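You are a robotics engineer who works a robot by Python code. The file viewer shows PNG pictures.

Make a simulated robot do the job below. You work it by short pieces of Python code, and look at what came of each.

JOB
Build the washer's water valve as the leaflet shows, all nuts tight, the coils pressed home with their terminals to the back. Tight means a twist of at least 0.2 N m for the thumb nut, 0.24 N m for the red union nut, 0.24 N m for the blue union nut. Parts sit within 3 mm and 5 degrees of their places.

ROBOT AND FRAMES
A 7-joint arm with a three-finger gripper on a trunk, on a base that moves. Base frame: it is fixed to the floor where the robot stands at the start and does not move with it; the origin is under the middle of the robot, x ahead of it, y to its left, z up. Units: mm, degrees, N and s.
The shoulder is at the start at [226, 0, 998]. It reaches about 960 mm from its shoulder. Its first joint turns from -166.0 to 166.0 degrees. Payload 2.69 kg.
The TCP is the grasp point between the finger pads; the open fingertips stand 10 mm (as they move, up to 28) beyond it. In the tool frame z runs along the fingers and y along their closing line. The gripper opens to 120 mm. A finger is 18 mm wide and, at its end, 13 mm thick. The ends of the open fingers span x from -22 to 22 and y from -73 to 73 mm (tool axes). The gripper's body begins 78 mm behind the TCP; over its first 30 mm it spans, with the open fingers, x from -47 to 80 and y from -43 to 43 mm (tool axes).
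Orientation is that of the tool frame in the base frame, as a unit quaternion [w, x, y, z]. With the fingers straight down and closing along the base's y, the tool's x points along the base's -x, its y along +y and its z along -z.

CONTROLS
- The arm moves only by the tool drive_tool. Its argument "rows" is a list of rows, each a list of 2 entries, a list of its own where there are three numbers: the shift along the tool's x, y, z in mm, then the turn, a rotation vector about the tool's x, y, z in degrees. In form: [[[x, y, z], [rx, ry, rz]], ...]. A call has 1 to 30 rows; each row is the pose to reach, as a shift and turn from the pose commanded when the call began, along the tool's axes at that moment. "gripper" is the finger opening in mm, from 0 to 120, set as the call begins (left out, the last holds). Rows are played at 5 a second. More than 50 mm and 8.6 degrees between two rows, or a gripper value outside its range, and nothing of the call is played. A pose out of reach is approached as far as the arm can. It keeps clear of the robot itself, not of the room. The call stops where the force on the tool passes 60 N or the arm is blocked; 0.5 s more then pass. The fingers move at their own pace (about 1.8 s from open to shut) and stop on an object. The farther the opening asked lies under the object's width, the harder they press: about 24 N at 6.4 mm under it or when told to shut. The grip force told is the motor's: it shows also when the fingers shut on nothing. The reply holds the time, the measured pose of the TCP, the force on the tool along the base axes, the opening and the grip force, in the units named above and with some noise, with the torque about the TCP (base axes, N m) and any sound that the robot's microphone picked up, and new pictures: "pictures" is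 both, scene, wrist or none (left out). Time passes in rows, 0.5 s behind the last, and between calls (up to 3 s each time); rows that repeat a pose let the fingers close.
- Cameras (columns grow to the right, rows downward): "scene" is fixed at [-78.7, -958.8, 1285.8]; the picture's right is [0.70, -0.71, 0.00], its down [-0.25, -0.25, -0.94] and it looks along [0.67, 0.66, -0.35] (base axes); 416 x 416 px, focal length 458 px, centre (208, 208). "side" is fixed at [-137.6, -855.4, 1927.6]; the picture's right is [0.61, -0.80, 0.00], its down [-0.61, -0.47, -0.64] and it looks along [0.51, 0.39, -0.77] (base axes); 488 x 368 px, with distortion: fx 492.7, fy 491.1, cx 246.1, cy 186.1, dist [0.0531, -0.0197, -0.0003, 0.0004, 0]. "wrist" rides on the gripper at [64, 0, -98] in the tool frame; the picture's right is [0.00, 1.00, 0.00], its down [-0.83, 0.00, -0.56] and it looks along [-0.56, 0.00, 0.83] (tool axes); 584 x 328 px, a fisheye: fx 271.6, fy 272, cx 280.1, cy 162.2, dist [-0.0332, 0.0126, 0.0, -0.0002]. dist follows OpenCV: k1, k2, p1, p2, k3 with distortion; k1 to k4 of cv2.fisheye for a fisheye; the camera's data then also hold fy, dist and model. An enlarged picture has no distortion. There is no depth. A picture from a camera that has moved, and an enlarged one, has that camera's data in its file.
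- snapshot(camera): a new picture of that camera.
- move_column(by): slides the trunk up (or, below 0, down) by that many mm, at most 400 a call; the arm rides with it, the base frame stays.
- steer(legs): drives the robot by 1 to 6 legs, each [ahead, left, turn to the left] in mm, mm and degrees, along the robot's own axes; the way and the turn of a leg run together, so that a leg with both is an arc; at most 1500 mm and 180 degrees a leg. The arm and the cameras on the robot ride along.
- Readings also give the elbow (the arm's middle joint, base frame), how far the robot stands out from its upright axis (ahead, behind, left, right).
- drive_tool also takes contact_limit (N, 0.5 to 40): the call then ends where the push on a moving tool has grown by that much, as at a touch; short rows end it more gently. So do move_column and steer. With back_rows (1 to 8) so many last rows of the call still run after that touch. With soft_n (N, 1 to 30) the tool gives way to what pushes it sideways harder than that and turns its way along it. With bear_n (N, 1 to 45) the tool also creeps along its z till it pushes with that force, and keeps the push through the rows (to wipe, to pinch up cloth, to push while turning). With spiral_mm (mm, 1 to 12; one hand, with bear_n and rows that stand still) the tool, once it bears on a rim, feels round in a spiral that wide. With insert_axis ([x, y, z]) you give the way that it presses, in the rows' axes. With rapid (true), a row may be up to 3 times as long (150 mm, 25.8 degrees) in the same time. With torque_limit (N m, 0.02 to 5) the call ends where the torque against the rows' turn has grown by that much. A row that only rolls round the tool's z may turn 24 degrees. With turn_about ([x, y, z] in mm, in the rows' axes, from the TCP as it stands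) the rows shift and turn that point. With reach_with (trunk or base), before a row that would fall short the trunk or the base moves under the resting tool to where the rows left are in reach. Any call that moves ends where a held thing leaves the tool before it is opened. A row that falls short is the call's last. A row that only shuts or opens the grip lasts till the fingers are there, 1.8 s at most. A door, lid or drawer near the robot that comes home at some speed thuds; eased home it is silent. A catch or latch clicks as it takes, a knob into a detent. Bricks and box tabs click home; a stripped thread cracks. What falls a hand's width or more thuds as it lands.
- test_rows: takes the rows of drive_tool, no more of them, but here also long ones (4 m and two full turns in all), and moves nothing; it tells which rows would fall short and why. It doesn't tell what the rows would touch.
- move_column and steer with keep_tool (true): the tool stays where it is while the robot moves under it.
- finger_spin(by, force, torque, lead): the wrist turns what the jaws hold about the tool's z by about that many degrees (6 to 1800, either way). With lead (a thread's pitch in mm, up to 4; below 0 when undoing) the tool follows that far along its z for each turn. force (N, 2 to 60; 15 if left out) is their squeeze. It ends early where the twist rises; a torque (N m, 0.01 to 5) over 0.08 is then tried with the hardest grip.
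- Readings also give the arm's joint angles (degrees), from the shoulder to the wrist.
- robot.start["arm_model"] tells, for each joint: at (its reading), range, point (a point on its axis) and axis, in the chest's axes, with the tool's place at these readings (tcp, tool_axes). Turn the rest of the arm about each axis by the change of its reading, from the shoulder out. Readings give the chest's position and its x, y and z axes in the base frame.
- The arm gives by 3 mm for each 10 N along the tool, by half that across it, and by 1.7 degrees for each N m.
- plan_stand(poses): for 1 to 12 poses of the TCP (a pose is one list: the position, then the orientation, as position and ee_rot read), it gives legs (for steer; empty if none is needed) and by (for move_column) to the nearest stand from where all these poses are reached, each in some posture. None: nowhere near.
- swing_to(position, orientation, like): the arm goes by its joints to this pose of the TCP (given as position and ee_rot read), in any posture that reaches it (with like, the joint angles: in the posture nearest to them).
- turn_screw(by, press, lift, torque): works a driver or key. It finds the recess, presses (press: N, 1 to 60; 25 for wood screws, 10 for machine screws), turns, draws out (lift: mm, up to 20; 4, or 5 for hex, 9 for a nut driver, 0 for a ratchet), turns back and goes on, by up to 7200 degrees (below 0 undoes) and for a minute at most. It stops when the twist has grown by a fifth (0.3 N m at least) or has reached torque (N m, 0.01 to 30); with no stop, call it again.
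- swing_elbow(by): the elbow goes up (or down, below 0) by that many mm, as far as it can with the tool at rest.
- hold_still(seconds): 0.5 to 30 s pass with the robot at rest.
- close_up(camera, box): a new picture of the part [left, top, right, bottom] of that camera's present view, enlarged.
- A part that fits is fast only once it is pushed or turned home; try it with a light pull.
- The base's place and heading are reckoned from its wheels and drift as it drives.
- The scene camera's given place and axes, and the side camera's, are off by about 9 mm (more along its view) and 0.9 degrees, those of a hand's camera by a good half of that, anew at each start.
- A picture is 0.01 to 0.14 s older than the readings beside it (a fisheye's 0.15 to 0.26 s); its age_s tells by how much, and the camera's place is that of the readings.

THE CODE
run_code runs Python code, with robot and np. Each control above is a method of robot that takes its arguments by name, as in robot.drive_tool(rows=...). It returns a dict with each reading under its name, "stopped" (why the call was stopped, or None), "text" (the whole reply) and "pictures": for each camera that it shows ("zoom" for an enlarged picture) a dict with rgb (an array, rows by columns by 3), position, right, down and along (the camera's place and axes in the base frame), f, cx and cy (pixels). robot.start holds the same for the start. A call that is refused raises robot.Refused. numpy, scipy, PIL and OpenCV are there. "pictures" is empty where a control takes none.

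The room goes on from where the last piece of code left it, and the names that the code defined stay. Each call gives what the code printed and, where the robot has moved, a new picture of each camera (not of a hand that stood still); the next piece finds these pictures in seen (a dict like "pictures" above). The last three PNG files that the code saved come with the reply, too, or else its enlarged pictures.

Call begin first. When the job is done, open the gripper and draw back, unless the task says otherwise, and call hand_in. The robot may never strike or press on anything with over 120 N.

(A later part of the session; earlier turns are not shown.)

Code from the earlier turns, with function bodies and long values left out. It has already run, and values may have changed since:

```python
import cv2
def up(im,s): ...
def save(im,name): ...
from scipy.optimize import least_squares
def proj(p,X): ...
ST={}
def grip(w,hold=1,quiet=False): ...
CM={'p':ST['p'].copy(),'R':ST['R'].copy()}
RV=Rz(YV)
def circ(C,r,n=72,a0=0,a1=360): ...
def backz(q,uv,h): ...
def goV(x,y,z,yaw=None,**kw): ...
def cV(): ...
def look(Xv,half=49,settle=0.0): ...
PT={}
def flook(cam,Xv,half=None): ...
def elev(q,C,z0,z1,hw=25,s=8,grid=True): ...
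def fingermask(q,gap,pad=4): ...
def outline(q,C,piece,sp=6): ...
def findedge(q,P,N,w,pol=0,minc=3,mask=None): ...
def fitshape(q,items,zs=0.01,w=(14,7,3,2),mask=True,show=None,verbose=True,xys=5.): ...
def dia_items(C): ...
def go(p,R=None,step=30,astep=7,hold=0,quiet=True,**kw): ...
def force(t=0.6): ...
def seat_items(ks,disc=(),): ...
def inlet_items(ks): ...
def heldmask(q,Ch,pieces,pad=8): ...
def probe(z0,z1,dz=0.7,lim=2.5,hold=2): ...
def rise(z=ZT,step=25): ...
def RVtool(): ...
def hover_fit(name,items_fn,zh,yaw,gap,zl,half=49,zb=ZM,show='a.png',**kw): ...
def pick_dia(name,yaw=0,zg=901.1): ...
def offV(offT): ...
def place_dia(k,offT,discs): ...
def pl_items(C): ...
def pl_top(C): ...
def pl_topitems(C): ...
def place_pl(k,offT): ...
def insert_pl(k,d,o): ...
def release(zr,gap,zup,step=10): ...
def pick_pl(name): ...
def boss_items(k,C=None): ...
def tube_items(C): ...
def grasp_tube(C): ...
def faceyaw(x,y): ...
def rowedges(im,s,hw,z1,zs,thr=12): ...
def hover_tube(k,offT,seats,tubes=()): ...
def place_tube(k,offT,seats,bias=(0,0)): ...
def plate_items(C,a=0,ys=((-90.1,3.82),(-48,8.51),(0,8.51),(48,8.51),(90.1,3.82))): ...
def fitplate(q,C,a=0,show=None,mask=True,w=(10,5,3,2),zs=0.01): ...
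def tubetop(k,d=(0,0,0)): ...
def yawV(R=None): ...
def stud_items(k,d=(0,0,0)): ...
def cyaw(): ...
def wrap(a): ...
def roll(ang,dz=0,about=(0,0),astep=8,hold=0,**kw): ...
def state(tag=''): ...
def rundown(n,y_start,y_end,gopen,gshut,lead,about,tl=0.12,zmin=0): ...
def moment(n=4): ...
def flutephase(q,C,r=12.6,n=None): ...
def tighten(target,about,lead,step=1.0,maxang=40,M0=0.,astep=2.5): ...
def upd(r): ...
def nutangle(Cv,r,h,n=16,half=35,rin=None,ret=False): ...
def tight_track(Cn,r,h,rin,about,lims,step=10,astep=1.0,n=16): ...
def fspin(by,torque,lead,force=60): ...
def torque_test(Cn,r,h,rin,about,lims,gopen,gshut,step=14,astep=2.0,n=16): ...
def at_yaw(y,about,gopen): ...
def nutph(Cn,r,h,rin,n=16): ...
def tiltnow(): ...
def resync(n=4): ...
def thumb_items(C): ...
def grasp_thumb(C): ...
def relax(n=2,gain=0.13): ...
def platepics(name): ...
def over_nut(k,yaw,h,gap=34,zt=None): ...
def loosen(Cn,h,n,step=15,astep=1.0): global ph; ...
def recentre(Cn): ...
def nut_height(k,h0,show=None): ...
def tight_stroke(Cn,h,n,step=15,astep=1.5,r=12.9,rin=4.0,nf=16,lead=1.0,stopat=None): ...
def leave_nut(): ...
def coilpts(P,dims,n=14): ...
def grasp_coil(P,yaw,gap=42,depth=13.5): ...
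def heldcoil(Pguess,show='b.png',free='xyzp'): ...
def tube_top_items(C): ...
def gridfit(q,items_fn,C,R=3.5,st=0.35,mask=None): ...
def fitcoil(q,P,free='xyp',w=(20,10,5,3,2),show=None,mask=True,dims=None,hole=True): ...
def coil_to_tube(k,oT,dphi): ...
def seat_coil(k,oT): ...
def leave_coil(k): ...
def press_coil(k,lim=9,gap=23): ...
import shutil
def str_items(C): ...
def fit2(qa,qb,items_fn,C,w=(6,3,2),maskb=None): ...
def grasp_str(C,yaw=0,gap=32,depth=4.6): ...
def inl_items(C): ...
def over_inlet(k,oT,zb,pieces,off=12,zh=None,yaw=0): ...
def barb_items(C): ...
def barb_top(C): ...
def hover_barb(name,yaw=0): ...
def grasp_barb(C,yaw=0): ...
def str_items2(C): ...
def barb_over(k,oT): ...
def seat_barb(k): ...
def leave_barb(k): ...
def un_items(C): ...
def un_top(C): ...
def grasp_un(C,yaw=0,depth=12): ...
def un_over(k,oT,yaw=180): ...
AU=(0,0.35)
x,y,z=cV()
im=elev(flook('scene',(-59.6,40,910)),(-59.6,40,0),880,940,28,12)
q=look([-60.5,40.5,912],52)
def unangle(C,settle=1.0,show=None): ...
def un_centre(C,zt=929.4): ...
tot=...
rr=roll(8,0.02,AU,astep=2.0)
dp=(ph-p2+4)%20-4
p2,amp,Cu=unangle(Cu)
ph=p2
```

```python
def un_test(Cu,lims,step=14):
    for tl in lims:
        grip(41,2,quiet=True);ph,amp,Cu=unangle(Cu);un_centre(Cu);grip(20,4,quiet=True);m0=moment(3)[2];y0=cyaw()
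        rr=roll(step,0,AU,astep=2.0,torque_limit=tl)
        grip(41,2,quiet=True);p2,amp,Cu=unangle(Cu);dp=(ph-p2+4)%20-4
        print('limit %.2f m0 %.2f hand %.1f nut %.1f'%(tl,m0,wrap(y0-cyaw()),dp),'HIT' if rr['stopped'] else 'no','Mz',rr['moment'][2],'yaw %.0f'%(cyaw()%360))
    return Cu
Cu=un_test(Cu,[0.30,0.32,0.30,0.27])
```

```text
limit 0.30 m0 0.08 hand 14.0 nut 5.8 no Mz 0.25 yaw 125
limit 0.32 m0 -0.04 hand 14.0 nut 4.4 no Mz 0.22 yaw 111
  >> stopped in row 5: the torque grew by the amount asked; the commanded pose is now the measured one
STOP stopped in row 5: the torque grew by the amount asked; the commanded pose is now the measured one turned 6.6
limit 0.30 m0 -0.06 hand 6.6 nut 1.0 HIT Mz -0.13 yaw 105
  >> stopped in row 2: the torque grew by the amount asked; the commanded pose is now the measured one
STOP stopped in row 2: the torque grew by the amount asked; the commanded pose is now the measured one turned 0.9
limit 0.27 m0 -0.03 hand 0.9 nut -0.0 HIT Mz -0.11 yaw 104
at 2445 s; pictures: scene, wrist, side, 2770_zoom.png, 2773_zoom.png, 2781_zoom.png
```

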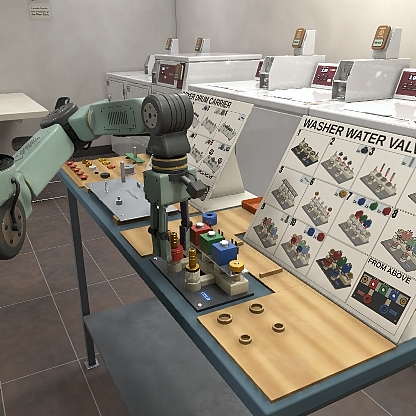

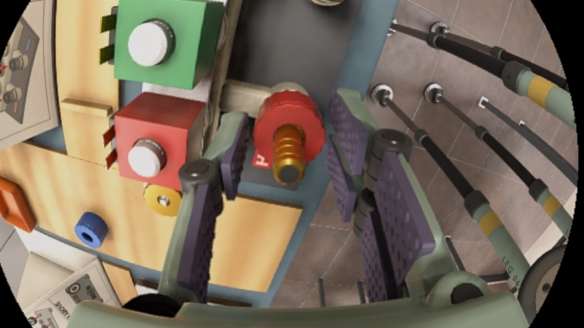

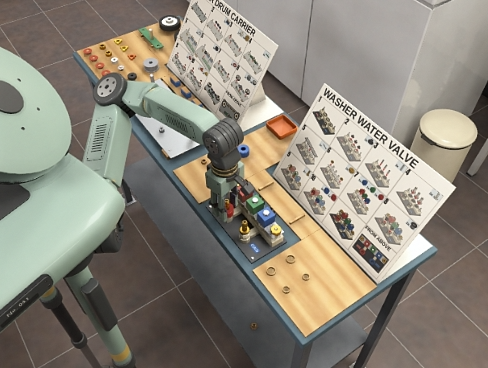

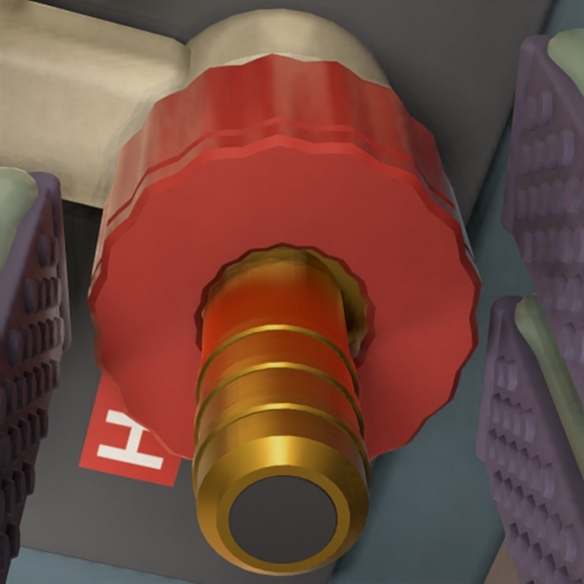

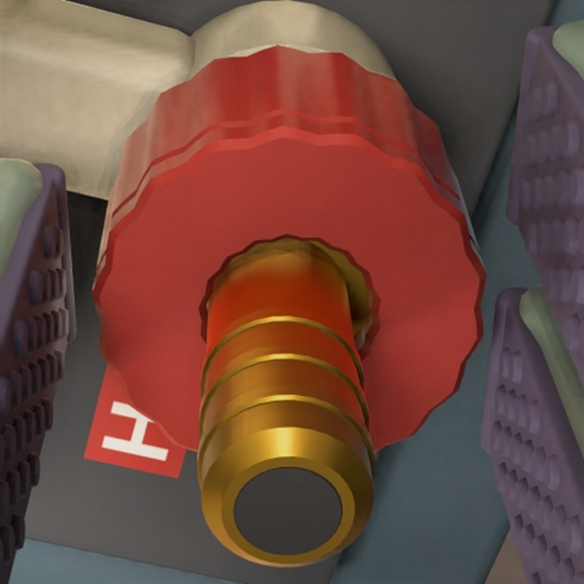

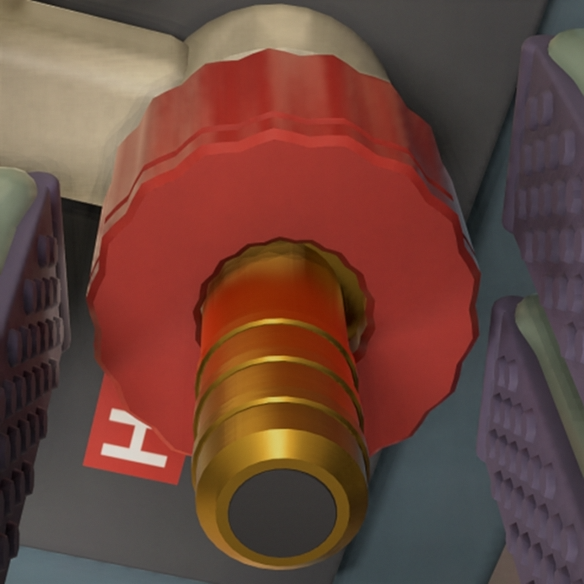

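```python
def un_stroke(Cu,n,step=10,astep=1.5,stopat=14):
    ph,amp,Cu=unangle(Cu);un_centre(Cu);grip(20,4,quiet=True);tot=0;L=[]
    for i in range(n):
        rr=roll(step,0,AU,astep=astep);p2,amp,Cu=unangle(Cu,0.8);dp=(ph-p2+4)%20-4;ph=p2;tot+=dp;L.append('%.1f/%.2f'%(dp,rr['moment'][2]))
        if tot>=stopat: break
    print(' '.join(L),'sum',round(tot,1));state();grip(41,2,quiet=True);return Cu
resync();roll(-(165-cyaw()%360),0,AU,contact_limit=6)
Cu=un_stroke(Cu,6)
Cu=un_test(Cu,[0.28,0.30,0.32],step=16)
```

```text
resync [-0.23 -0.31 -1.07] [-0.77  0.03  0.02]
7.2/0.37 4.9/0.29 2.4/0.32 sum 14.5
 yaw -224.9 cmd z 929.4 meas z 928.1 F [ 2.8 -1.  -0.5] M [-0.08, 0.07, 0.17] gap 33.9 gf 24.1 q7 -33.2
  >> stopped in row 3: the torque grew by the amount asked; the commanded pose is now the measured one
STOP stopped in row 3: the torque grew by the amount asked; the commanded pose is now the measured one turned 3.2
limit 0.28 m0 -0.02 hand 3.2 nut 0.1 HIT Mz -0.11 yaw 132
  >> stopped in row 5: the torque grew by the amount asked; the commanded pose is now the measured one
STOP stopped in row 5: the torque grew by the amount asked; the commanded pose is now the measured one turned 7.8
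limit 0.30 m0 -0.06 hand 7.8 nut 1.7 HIT Mz -0.06 yaw 124
  >> stopped in row 4: the torque grew by the amount asked; the commanded pose is now the measured one
STOP stopped in row 4: the torque grew by the amount asked; the commanded pose is now the measured one turned 5.0
limit 0.32 m0 -0.06 hand 5.0 nut 0.1 HIT Mz -0.09 yaw 119
at 2484 s; pictures: scene, wrist, side, 2823_zoom.png, 2826_zoom.png, 2834_zoom.png
```

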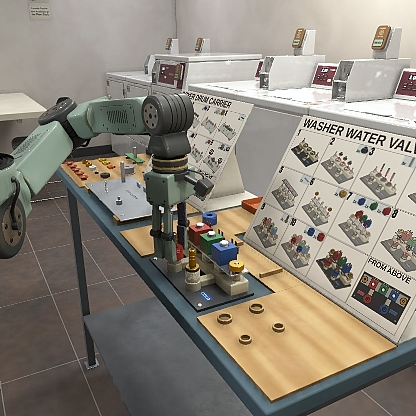

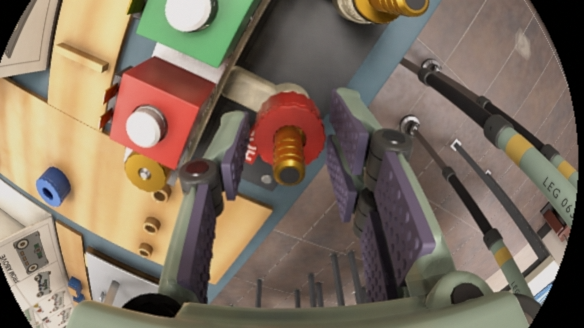

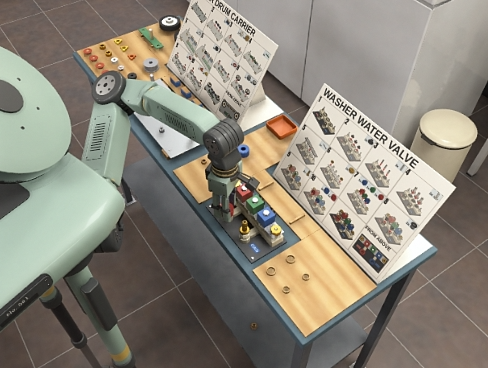

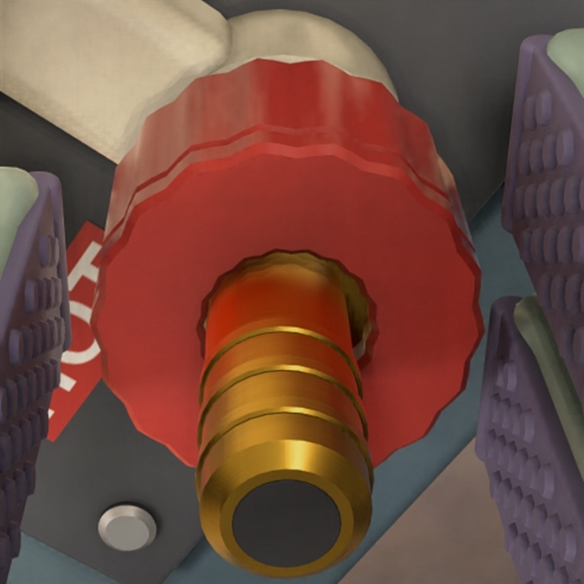

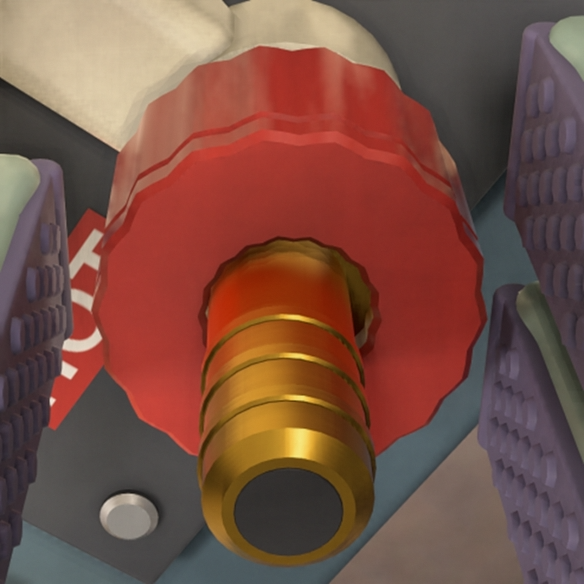

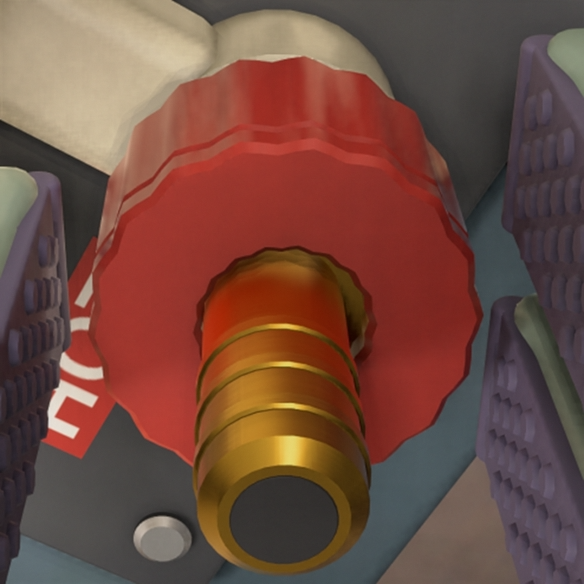

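```python
x,y,z=cV();goV(x,y,985,step=8,contact_limit=5);rise(1015);resync();print(tiltnow())
goV(0,130,1015,60,gripper=46);p=PT['bnut'];goV(p[0],p[1],1015,0);goV(p[0],p[1],935,step=12,contact_limit=4)
qn=look([p[0],p[1],880],45,1.2)
C=gridfit(qn,un_top,[p[0]-1.5,p[1],887.8]);Cn=C+fitshape(qn,un_items(C),w=(8,5,3),zs=2,show='c.png');print(Cn)
im=elev(flook('scene',(-59.6,40,915)),(-59.6,40,0),878,950,28,11);save(im,'b.png')
```

```text
resync [ 2.18 -0.87 -1.12] [-0.55 -0.15  0.12]
[ 0.15 -0.55]
fit shift [-0.81  0.07  1.46] n 214 inl 0.38 bias px 0.03
[106.91 211.25 889.26]
at 2500 s; pictures: scene, wrist, side, c.png, b.png
```

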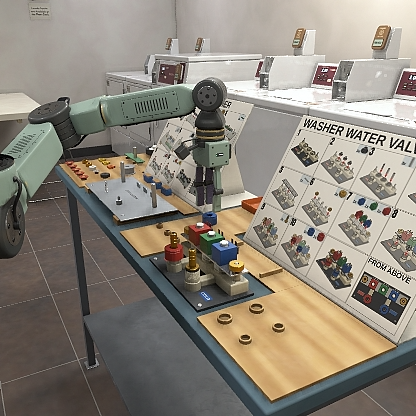

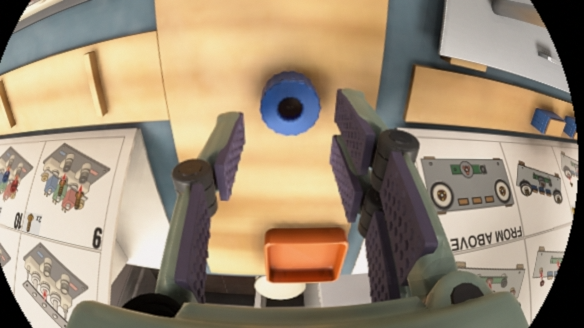

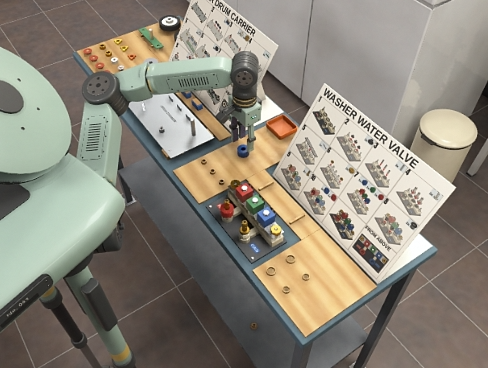

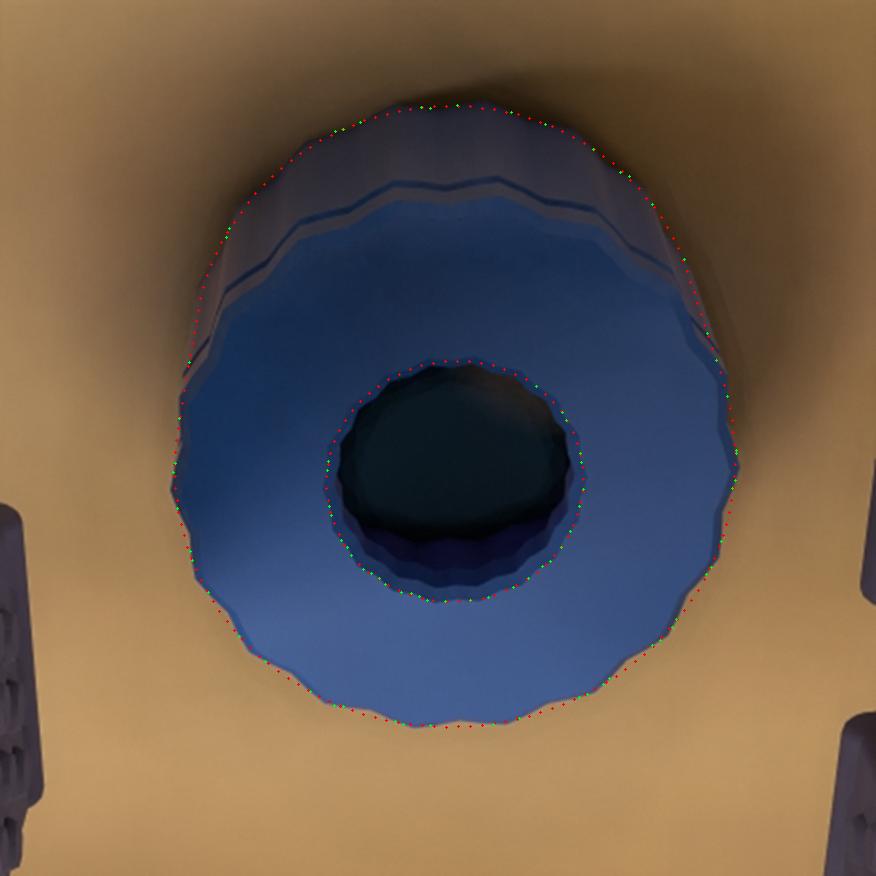

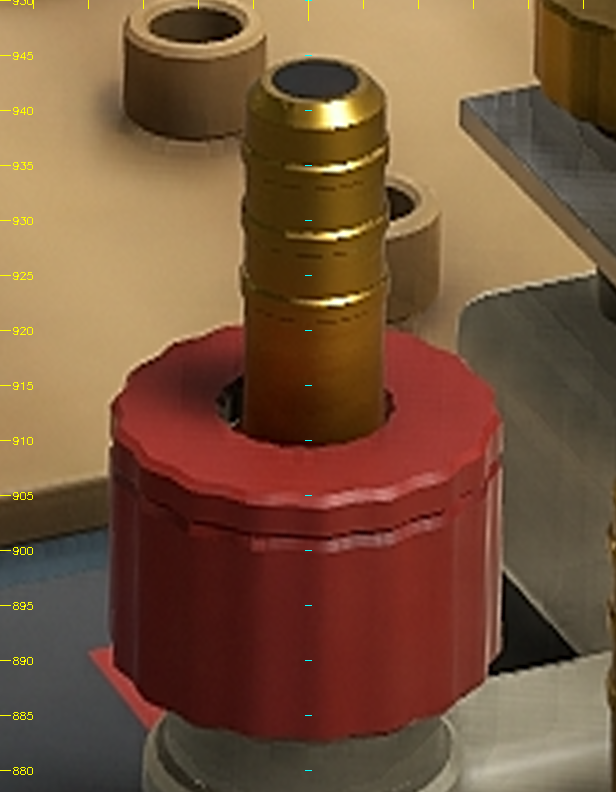

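```python
CM['p']=CM['p']+np.array([0,0,-1.0]);Cn[2]-=1.0
oN,Ch=grasp_un(Cn);shutil.copy('b.png','d.png')
rise(1020);goV(0,130,1020,0)
B,q=un_over(-1,oN)
```

```text
fit shift [-0.38 -0.43  0.  ] n 214 inl 0.42 bias px 0.04
[106.53 210.82 888.26]
gripped yaw 0.1 cmd z 904.3 meas z 904.6 F [-0.6  1.2 -0.1] M [0.04, 0.01, 0.01] gap 33.8 gf 12.0 q7 141.3
 yaw 0.1 cmd z 929.3 meas z 929.9 F [ 1.1 -0.5  0. ] M [-0.02, 0.01, -0.03] gap 33.8 gf 11.1 q7 141.8
fit shift [ 0.21  0.17 -0.  ] n 162 inl 0.42 bias px 0.09
in tool [-0.21  0.32 16.  ]
fit shift [-0.06 -0.16 -0.  ] n 106 inl 0.62 bias px 0.09
barb [-62.46 -39.16 942.4 ]
 yaw -180.4 cmd z 967.0 meas z 965.2 F [ 0.1  0.3 -0.5] M [0.01, -0.03, 0.0] gap 33.8 gf 11.2 q7 -85.0
at 2524 s; pictures: scene, wrist, side, a.png, b.png, c.png
```

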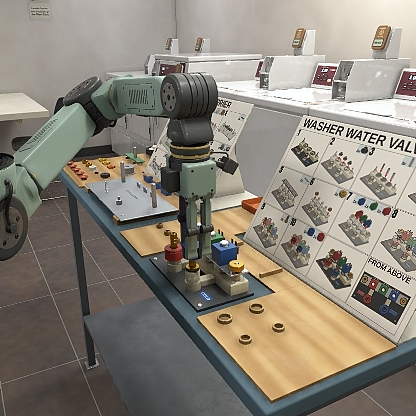

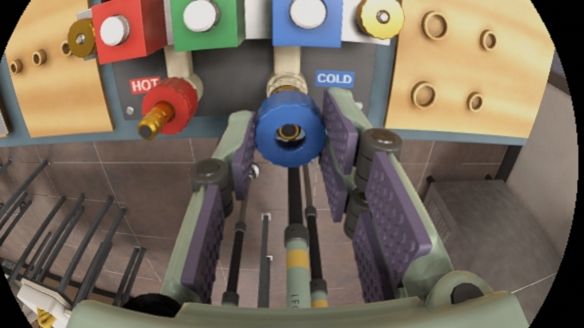

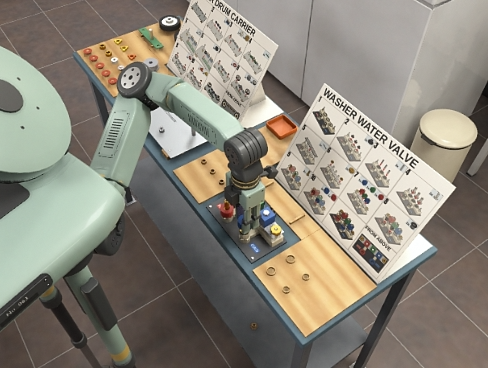

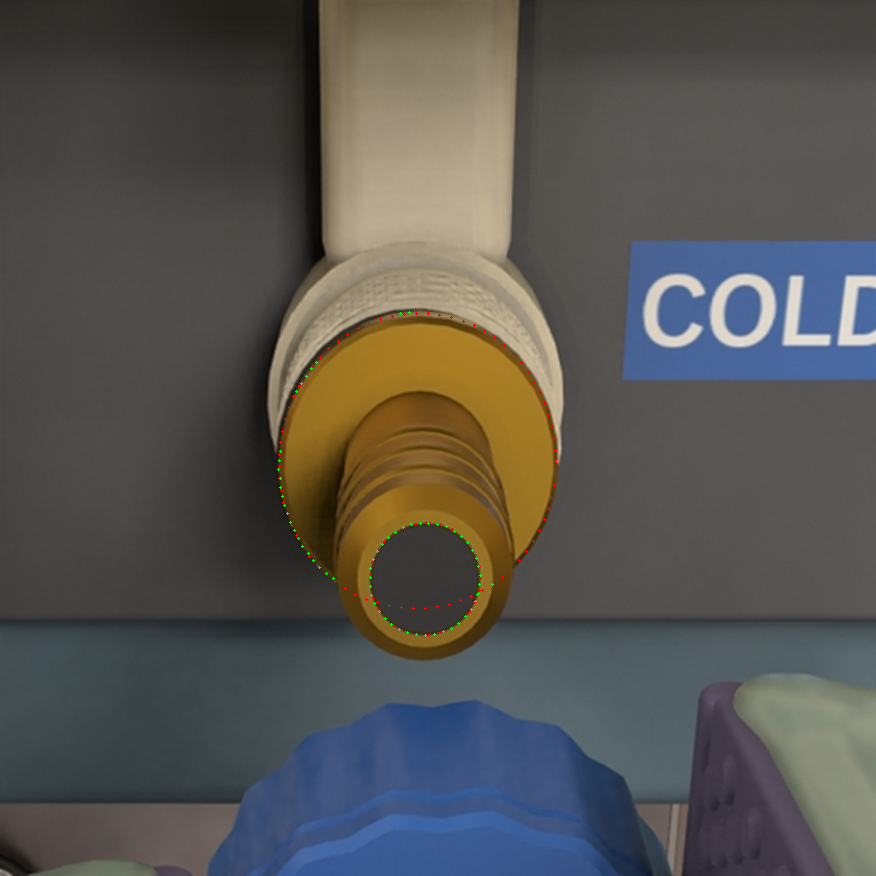

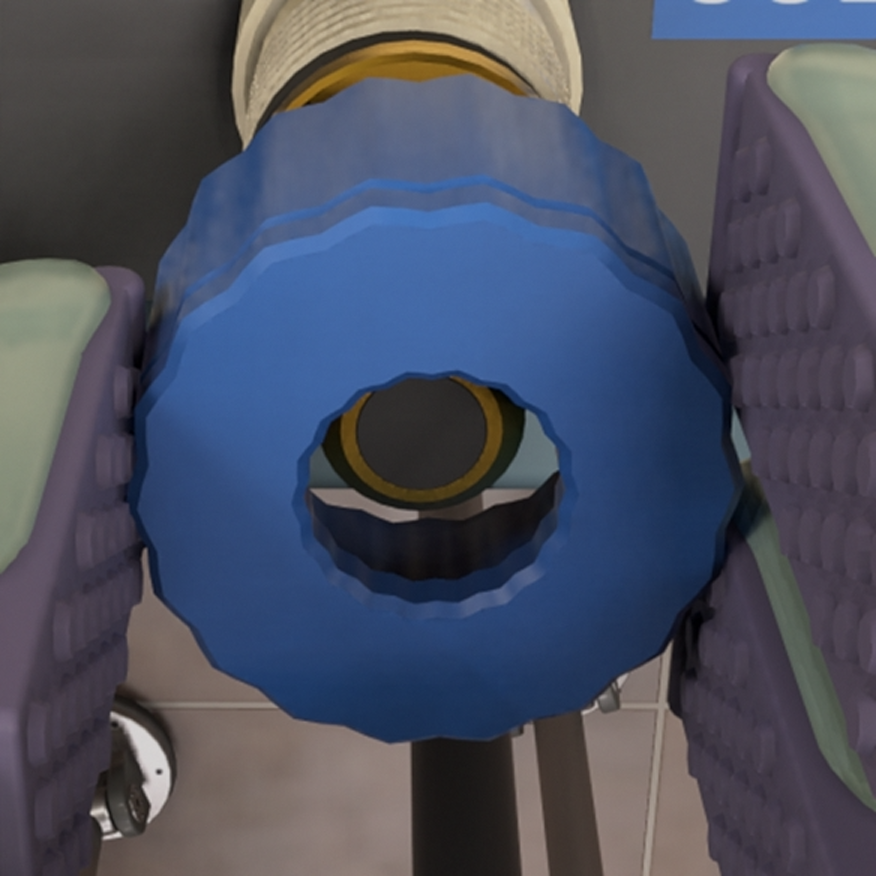

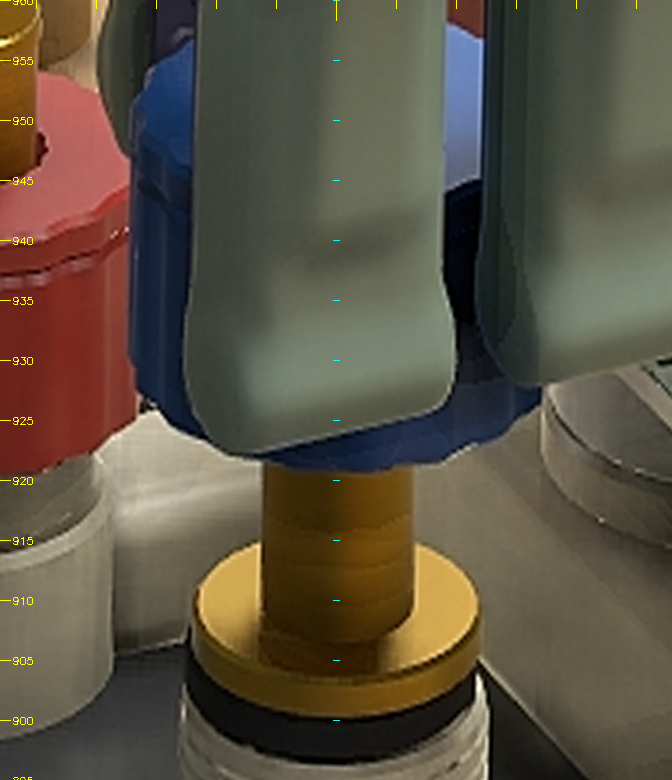

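```python
x,y,z=cV();goV(x,y+0.85,z,step=3)
zz,F=probe(963,956,1.4,lim=2.2)
if zz<957:
    x,y,z=cV();r=goV(x,y,949,step=2.5,contact_limit=2.5);state()
    if not r['stopped']:
        upd(robot.hold_still(seconds=0.8))
        im=elev(flook('scene',(-59.6,-40,915)),(-59.6,-40,0),885,945,28,12);save(im,'c.png')
        q=look([x,y,933],52);save(up(q['rgb'],1.5),'b.png')
```

```text
z 963.0 meas 962.8 F [-0.4 -0.9  0.1]
z 961.6 meas 961.1 F [-0.6 -0.9  0.1]
z 960.2 meas 959.8 F [-0.1 -0.3 -0.1]
z 958.8 meas 958.1 F [-0.6  0.1  0.2]
z 957.4 meas 957.6 F [-0.4 -1.2 -0.1]
z 956.0 meas 955.9 F [-0.8 -0.2 -0.1]
 yaw -180.2 cmd z 949.0 meas z 948.6 F [ 0.4 -0.7 -0.2] M [-0.01, -0.04, 0.04] gap 33.8 gf 11.9 q7 -85.4
at 2531 s; pictures: scene, wrist, side, c.png, b.png
```

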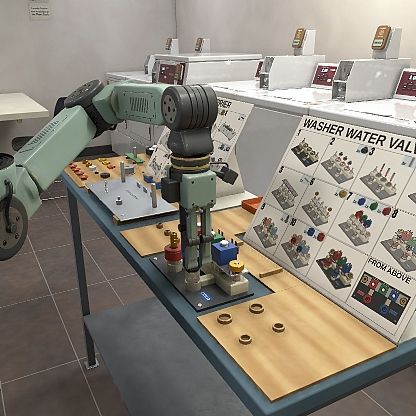

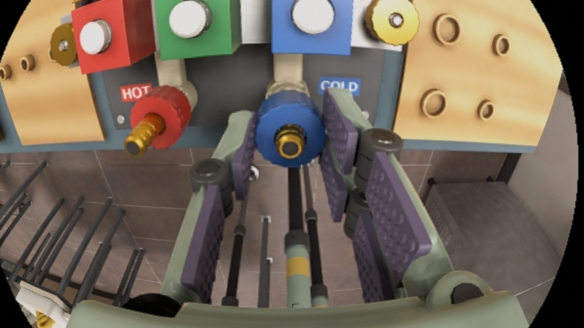

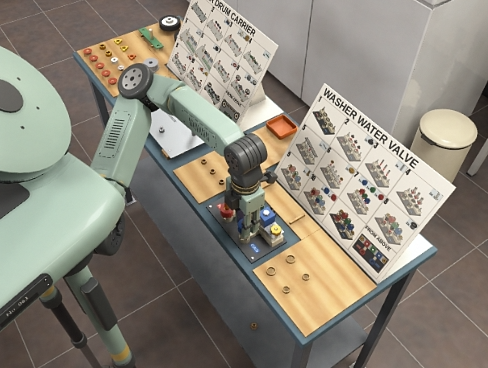

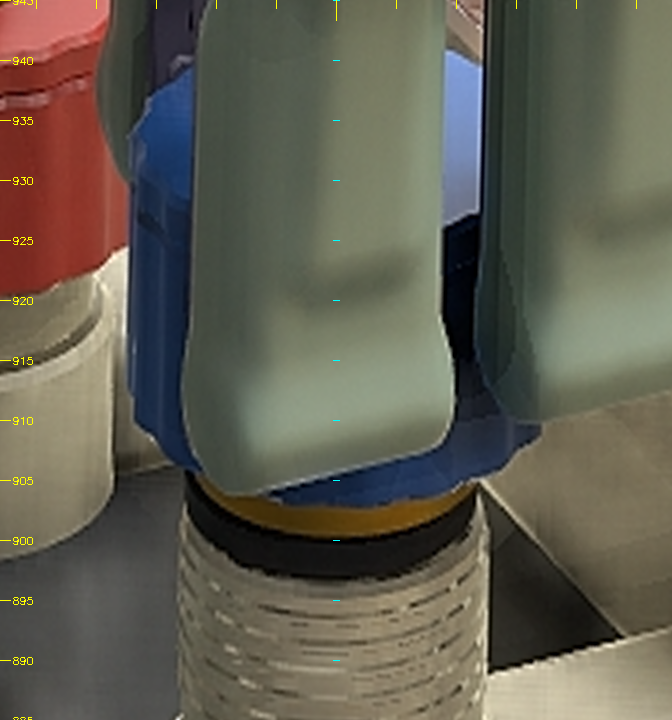

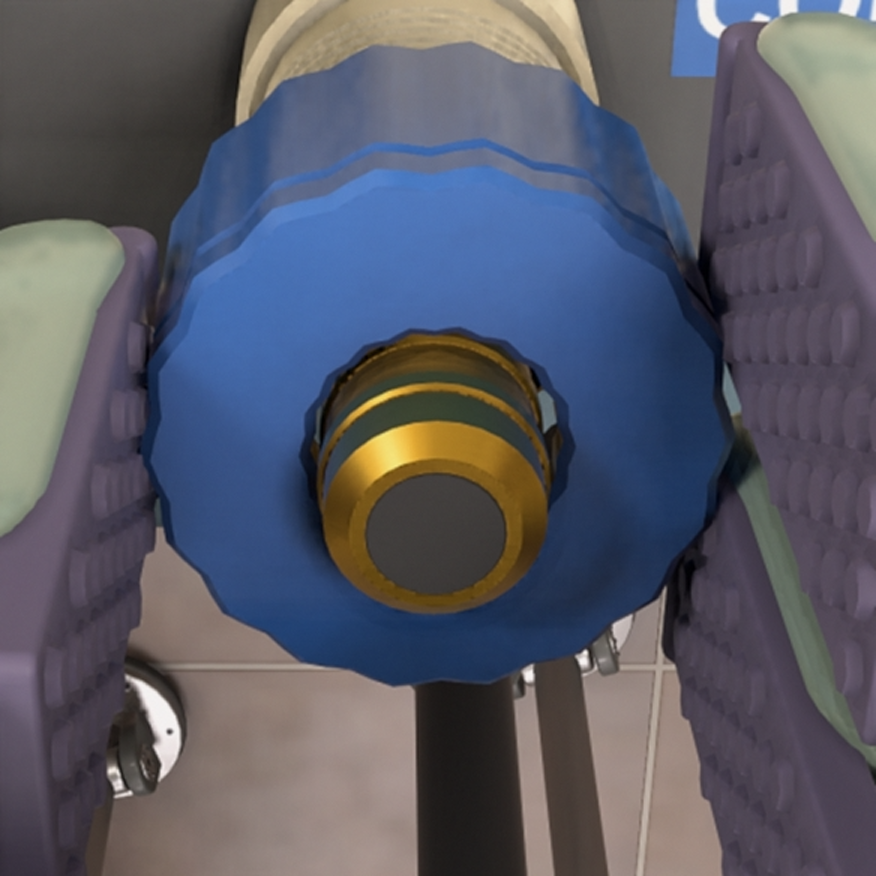

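```python
x,y,z=cV();goV(x-0.35,y+0.35,z,step=3)
zz,F=probe(947.5,929,0.9,lim=2.5)
upd(robot.hold_still(seconds=0.8));state()
im=elev(flook('scene',(-59.6,-40,910)),(-59.6,-40,0),880,940,28,12);save(im,'c.png')
q=look([x,y,zz-15],52);save(up(q['rgb'],1.5),'b.png')
```

```text
z 947.5 meas 945.4 F [-0.6  0.9  0. ]
z 946.6 meas 946.0 F [0.5 1.1 0.3]
z 945.7 meas 946.0 F [0.3 1.4 1.1]
z 944.8 meas 943.6 F [-0.3  0.1 -0.3]
z 943.9 meas 943.4 F [-0.3  1.3  0.2]
z 943.0 meas 940.8 F [0.3 0.8 0. ]
z 942.1 meas 940.9 F [ 0.2 -0.3  1.2]
z 941.2 meas 940.5 F [-0.1 -0.   1.3]
z 940.3 meas 939.1 F [-0.3  0.7  0.6]
z 939.4 meas 939.6 F [-0.6  0.4  0.7]
z 938.5 meas 938.2 F [0.6 0.3 0.9]
z 937.6 meas 937.4 F [-0.6  1.6  0.7]
z 936.7 meas 935.4 F [0.7 0.  0.5]
z 935.8 meas 934.8 F [ 0.9 -1.5  0.6]
z 934.9 meas 934.8 F [-1.8 -2.5  3.2]
 yaw -180.2 cmd z 934.9 meas z 934.8 F [-0.5 -3.1  3.4] M [-0.03, 0.04, -0.05] gap 33.8 gf 11.4 q7 -85.7
at 2544 s; pictures: scene, wrist, side, c.png, b.png
```

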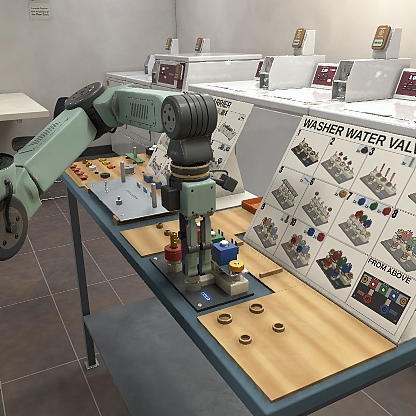

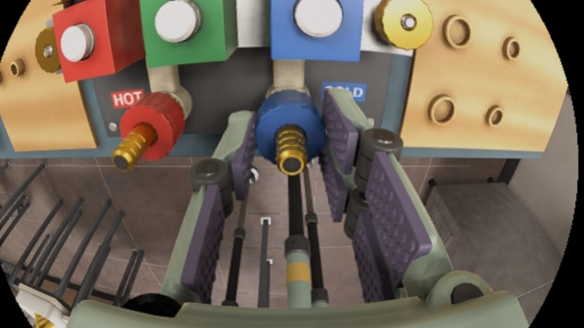

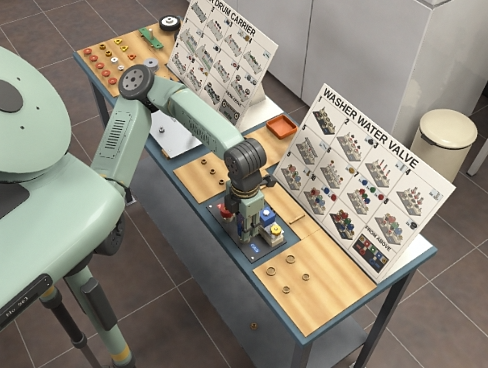

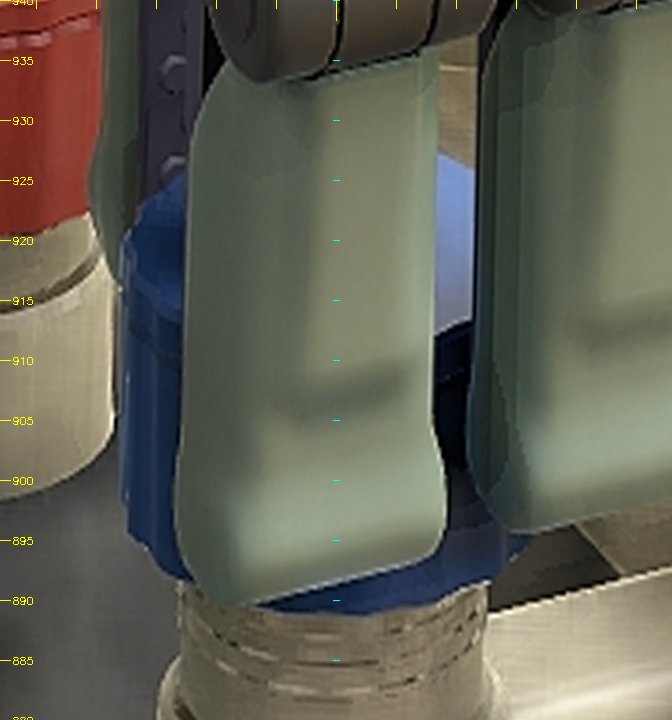

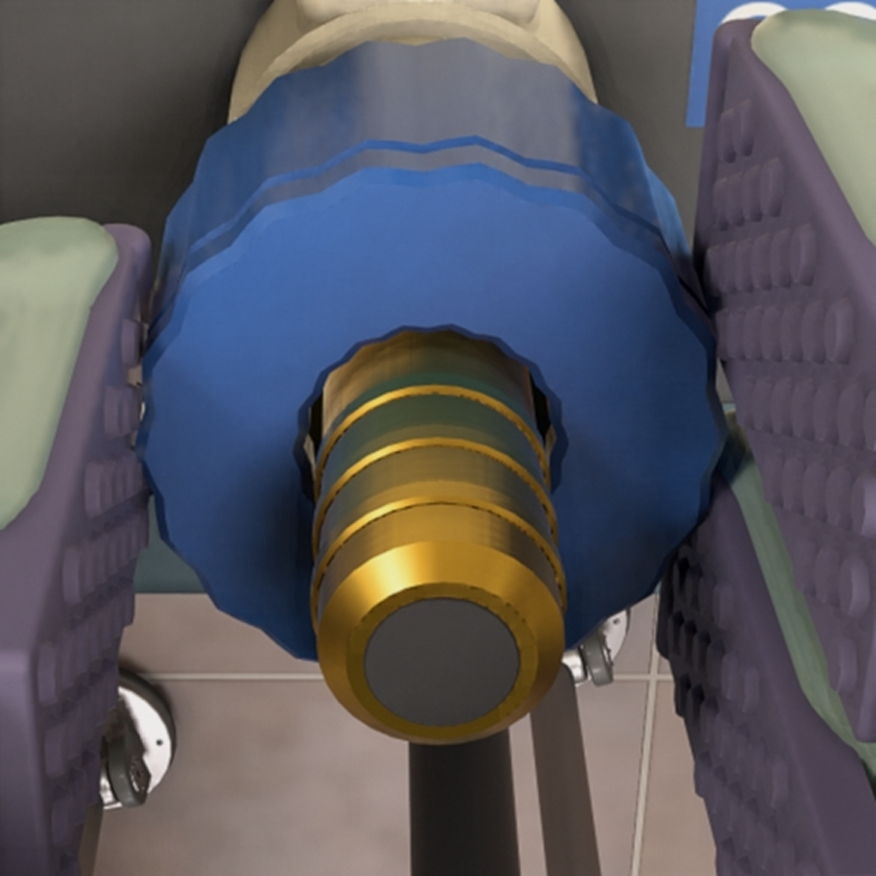

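```python
x,y,z=cV();goV(x,y-0.35,934.6,step=3,hold=2);state()
for i in range(4):
    r=roll(47.5,2.2*47.5/360,AU,astep=5,hold=2,torque_limit=0.15);state(i)
    if r['stopped']: break
upd(robot.hold_still(seconds=0.8))
im1=elev(flook('scene',(-59.6,-40,910)),(-59.6,-40,0),880,940,28,12)
if not r['stopped']:
    relax(1);x,y,z=cV();goV(x,y,z+1.2,step=3,hold=2)
    r=rundown(3,180,-10,41,30.5,2.2,AU,tl=0.13,zmin=927)
upd(robot.hold_still(seconds=0.8))
im=elev(flook('scene',(-59.6,-40,910)),(-59.6,-40,0),880,940,28,12);save(np.hstack([im1,im]),'c.png')
```

```text
yaw -180.2 cmd z 934.6 meas z 934.8 F [-0.2 -0.3  3.1] M [-0.04, 0.01, -0.01] gap 33.8 gf 11.4 q7 -85.8
0 yaw -227.6 cmd z 934.3 meas z 934.4 F [-0.1 -1.3  3.4] M [0.0, 0.01, 0.01] gap 33.8 gf 11.5 q7 -42.1
1 yaw 84.9 cmd z 934.0 meas z 934.1 F [-0.1 -0.6  3.2] M [0.0, 0.04, 0.05] gap 33.8 gf 11.6 q7 5.3
2 yaw 37.5 cmd z 933.7 meas z 933.8 F [0.7 0.4 4. ] M [-0.02, 0.0, 0.03] gap 33.8 gf 11.1 q7 53.5
3 yaw -10.3 cmd z 933.4 meas z 933.6 F [-0.  -0.2  3.4] M [0.02, -0.01, 0.03] gap 33.8 gf 11.4 q7 100.7
side force [0.6  0.09 3.6 ]
0 yaw -10.0 cmd z 933.5 meas z 934.0 F [-0.3 -0.3  0.6] M [0.04, -0.01, -0.03] gap 33.9 gf 11.6 q7 99.7
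1 yaw -10.3 cmd z 932.3 meas z 931.5 F [ 0.9  0.2 -0.6] M [-0.06, 0.04, 0.05] gap 34.0 gf 11.0 q7 100.9
2 yaw -10.4 cmd z 931.2 meas z 930.6 F [ 0.8 -0.7  0.2] M [0.0, 0.0, 0.04] gap 34.0 gf 11.5 q7 100.3
at 2596 s; pictures: scene, wrist, side, c.png
```

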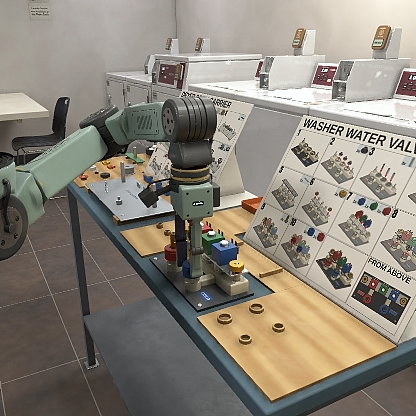

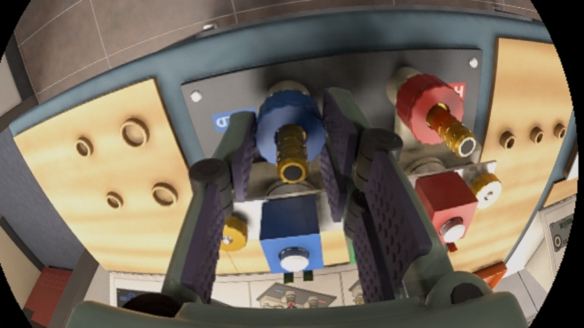

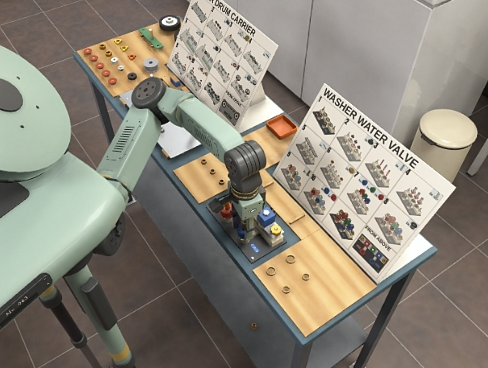

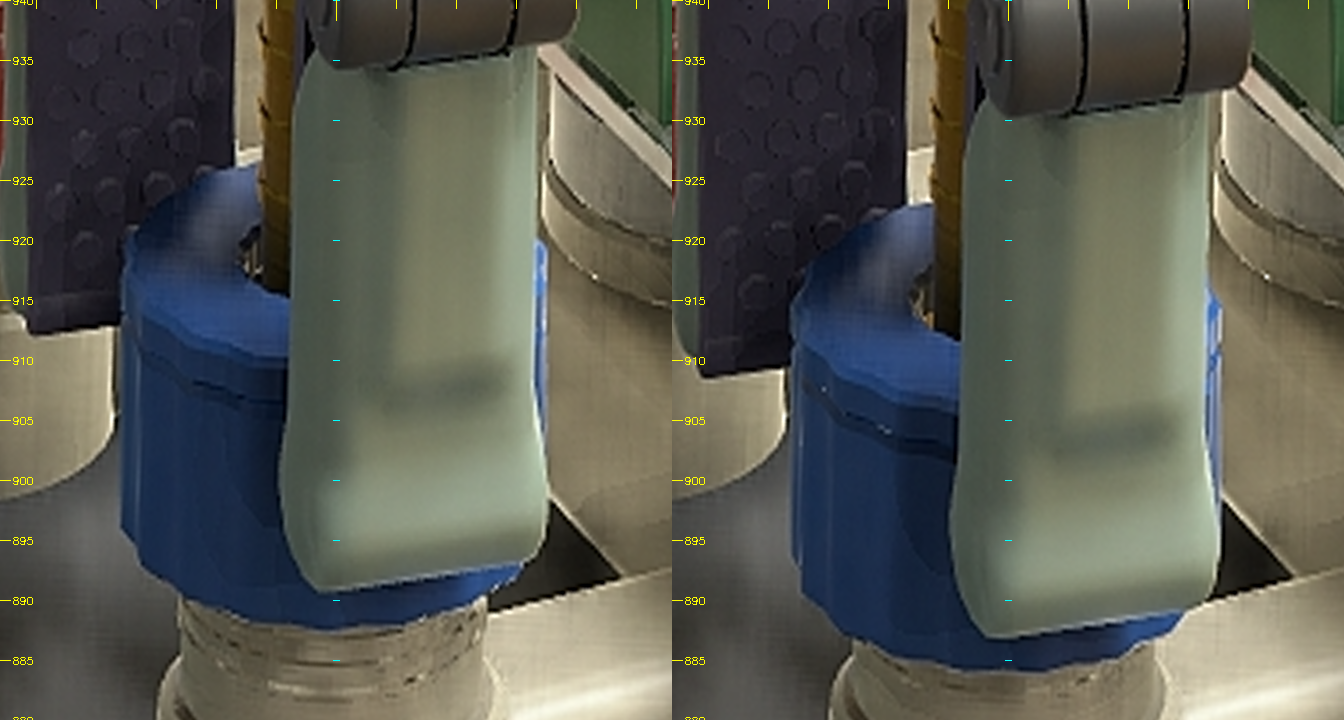

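```python
r=rundown(3,180,-10,41,30.5,2.2,AU,tl=0.13,zmin=927)
upd(robot.hold_still(seconds=0.8));state()
im=elev(flook('scene',(-59.6,-40,910)),(-59.6,-40,0),880,940,28,12);save(im,'c.png')
grip(41,2,quiet=True);roll(-(170-cyaw()%360),0,AU,contact_limit=6)
x,y,z=cV();ph,amp,Cu=unangle([x,y,913],show='a.png');print(ph,amp,Cu);un_centre(Cu)
ph,amp,Cu=unangle(Cu);print(ph,amp,Cu)
grip(20,4,quiet=True);state('grip');print('m0',moment(4))
tot=0
for i in range(10):
    rr=roll(8,0.03,AU,astep=2.0);p2,amp,Cu=unangle(Cu,0.8);dp=(ph-p2+4)%20-4;ph=p2;tot+=dp
    print('nut %.1f sum %.1f Mz %.2f rest %.2f'%(dp,tot,rr['moment'][2],ST['r']['moment'][2]),(np.array(rr['contact_force'])@RV).round(1))
    if rr['moment'][2]>0.34 or dp<4.5: break
state()
```

```text
0 yaw -10.3 cmd z 930.0 meas z 929.0 F [ 4.5  1.7 -0.3] M [-0.03, -0.06, 0.06] gap 34.2 gf 11.8 q7 100.3
  >> stopped in row 16: the torque grew by the amount asked; the commanded pose is now the measured one
STOP stopped in row 16: the torque grew by the amount asked; the commanded pose is now the measured one turned 119.6
1 yaw 60.1 cmd z 929.3 meas z 929.1 F [ 0.5 -0.   0. ] M [-0.03, -0.03, -0.06] gap 34.0 gf 11.4 q7 30.1
 yaw 60.3 cmd z 929.3 meas z 929.1 F [-0.4  0.7 -1. ] M [-0.04, -0.05, 0.0] gap 34.0 gf 11.1 q7 30.0
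6.029372497919922 0.23016910820063663 [-62.89 -38.43 913.  ]
5.890568374081405 0.24766843898773605 [-63.21 -38.54 913.  ]
grip yaw -189.8 cmd z 929.4 meas z 929.1 F [-1.3 -2.3 -0.1] M [-0.02, 0.0, 0.02] gap 33.8 gf 23.4 q7 -76.5
m0 [-0.04  0.01  0.04]
nut 7.8 sum 7.8 Mz 0.14 rest 0.11 [ 1.8 -2.9 -0.3]
nut 7.8 sum 15.5 Mz 0.17 rest 0.06 [ 1.8 -3.2  0.1]
nut 7.9 sum 23.5 Mz 0.16 rest 0.07 [ 1.6 -2.3 -0.2]
nut 8.0 sum 31.5 Mz 0.25 rest 0.12 [ 2.5 -1.6  0.7]
nut 7.9 sum 39.4 Mz 0.26 rest 0.13 [-0.  -1.8  0.2]
nut 8.0 sum 47.4 Mz 0.28 rest 0.11 [-0.1 -2.4  1.2]
nut 4.2 sum 51.6 Mz 0.34 rest 0.14 [-0.1 -1.1 -0.3]
 yaw -245.7 cmd z 929.2 meas z 928.6 F [ 1.  -0.7 -0.6] M [0.04, 0.02, 0.14] gap 33.8 gf 24.2 q7 -24.1
at 2642 s; pictures: scene, wrist, side, c.png, a.png
```

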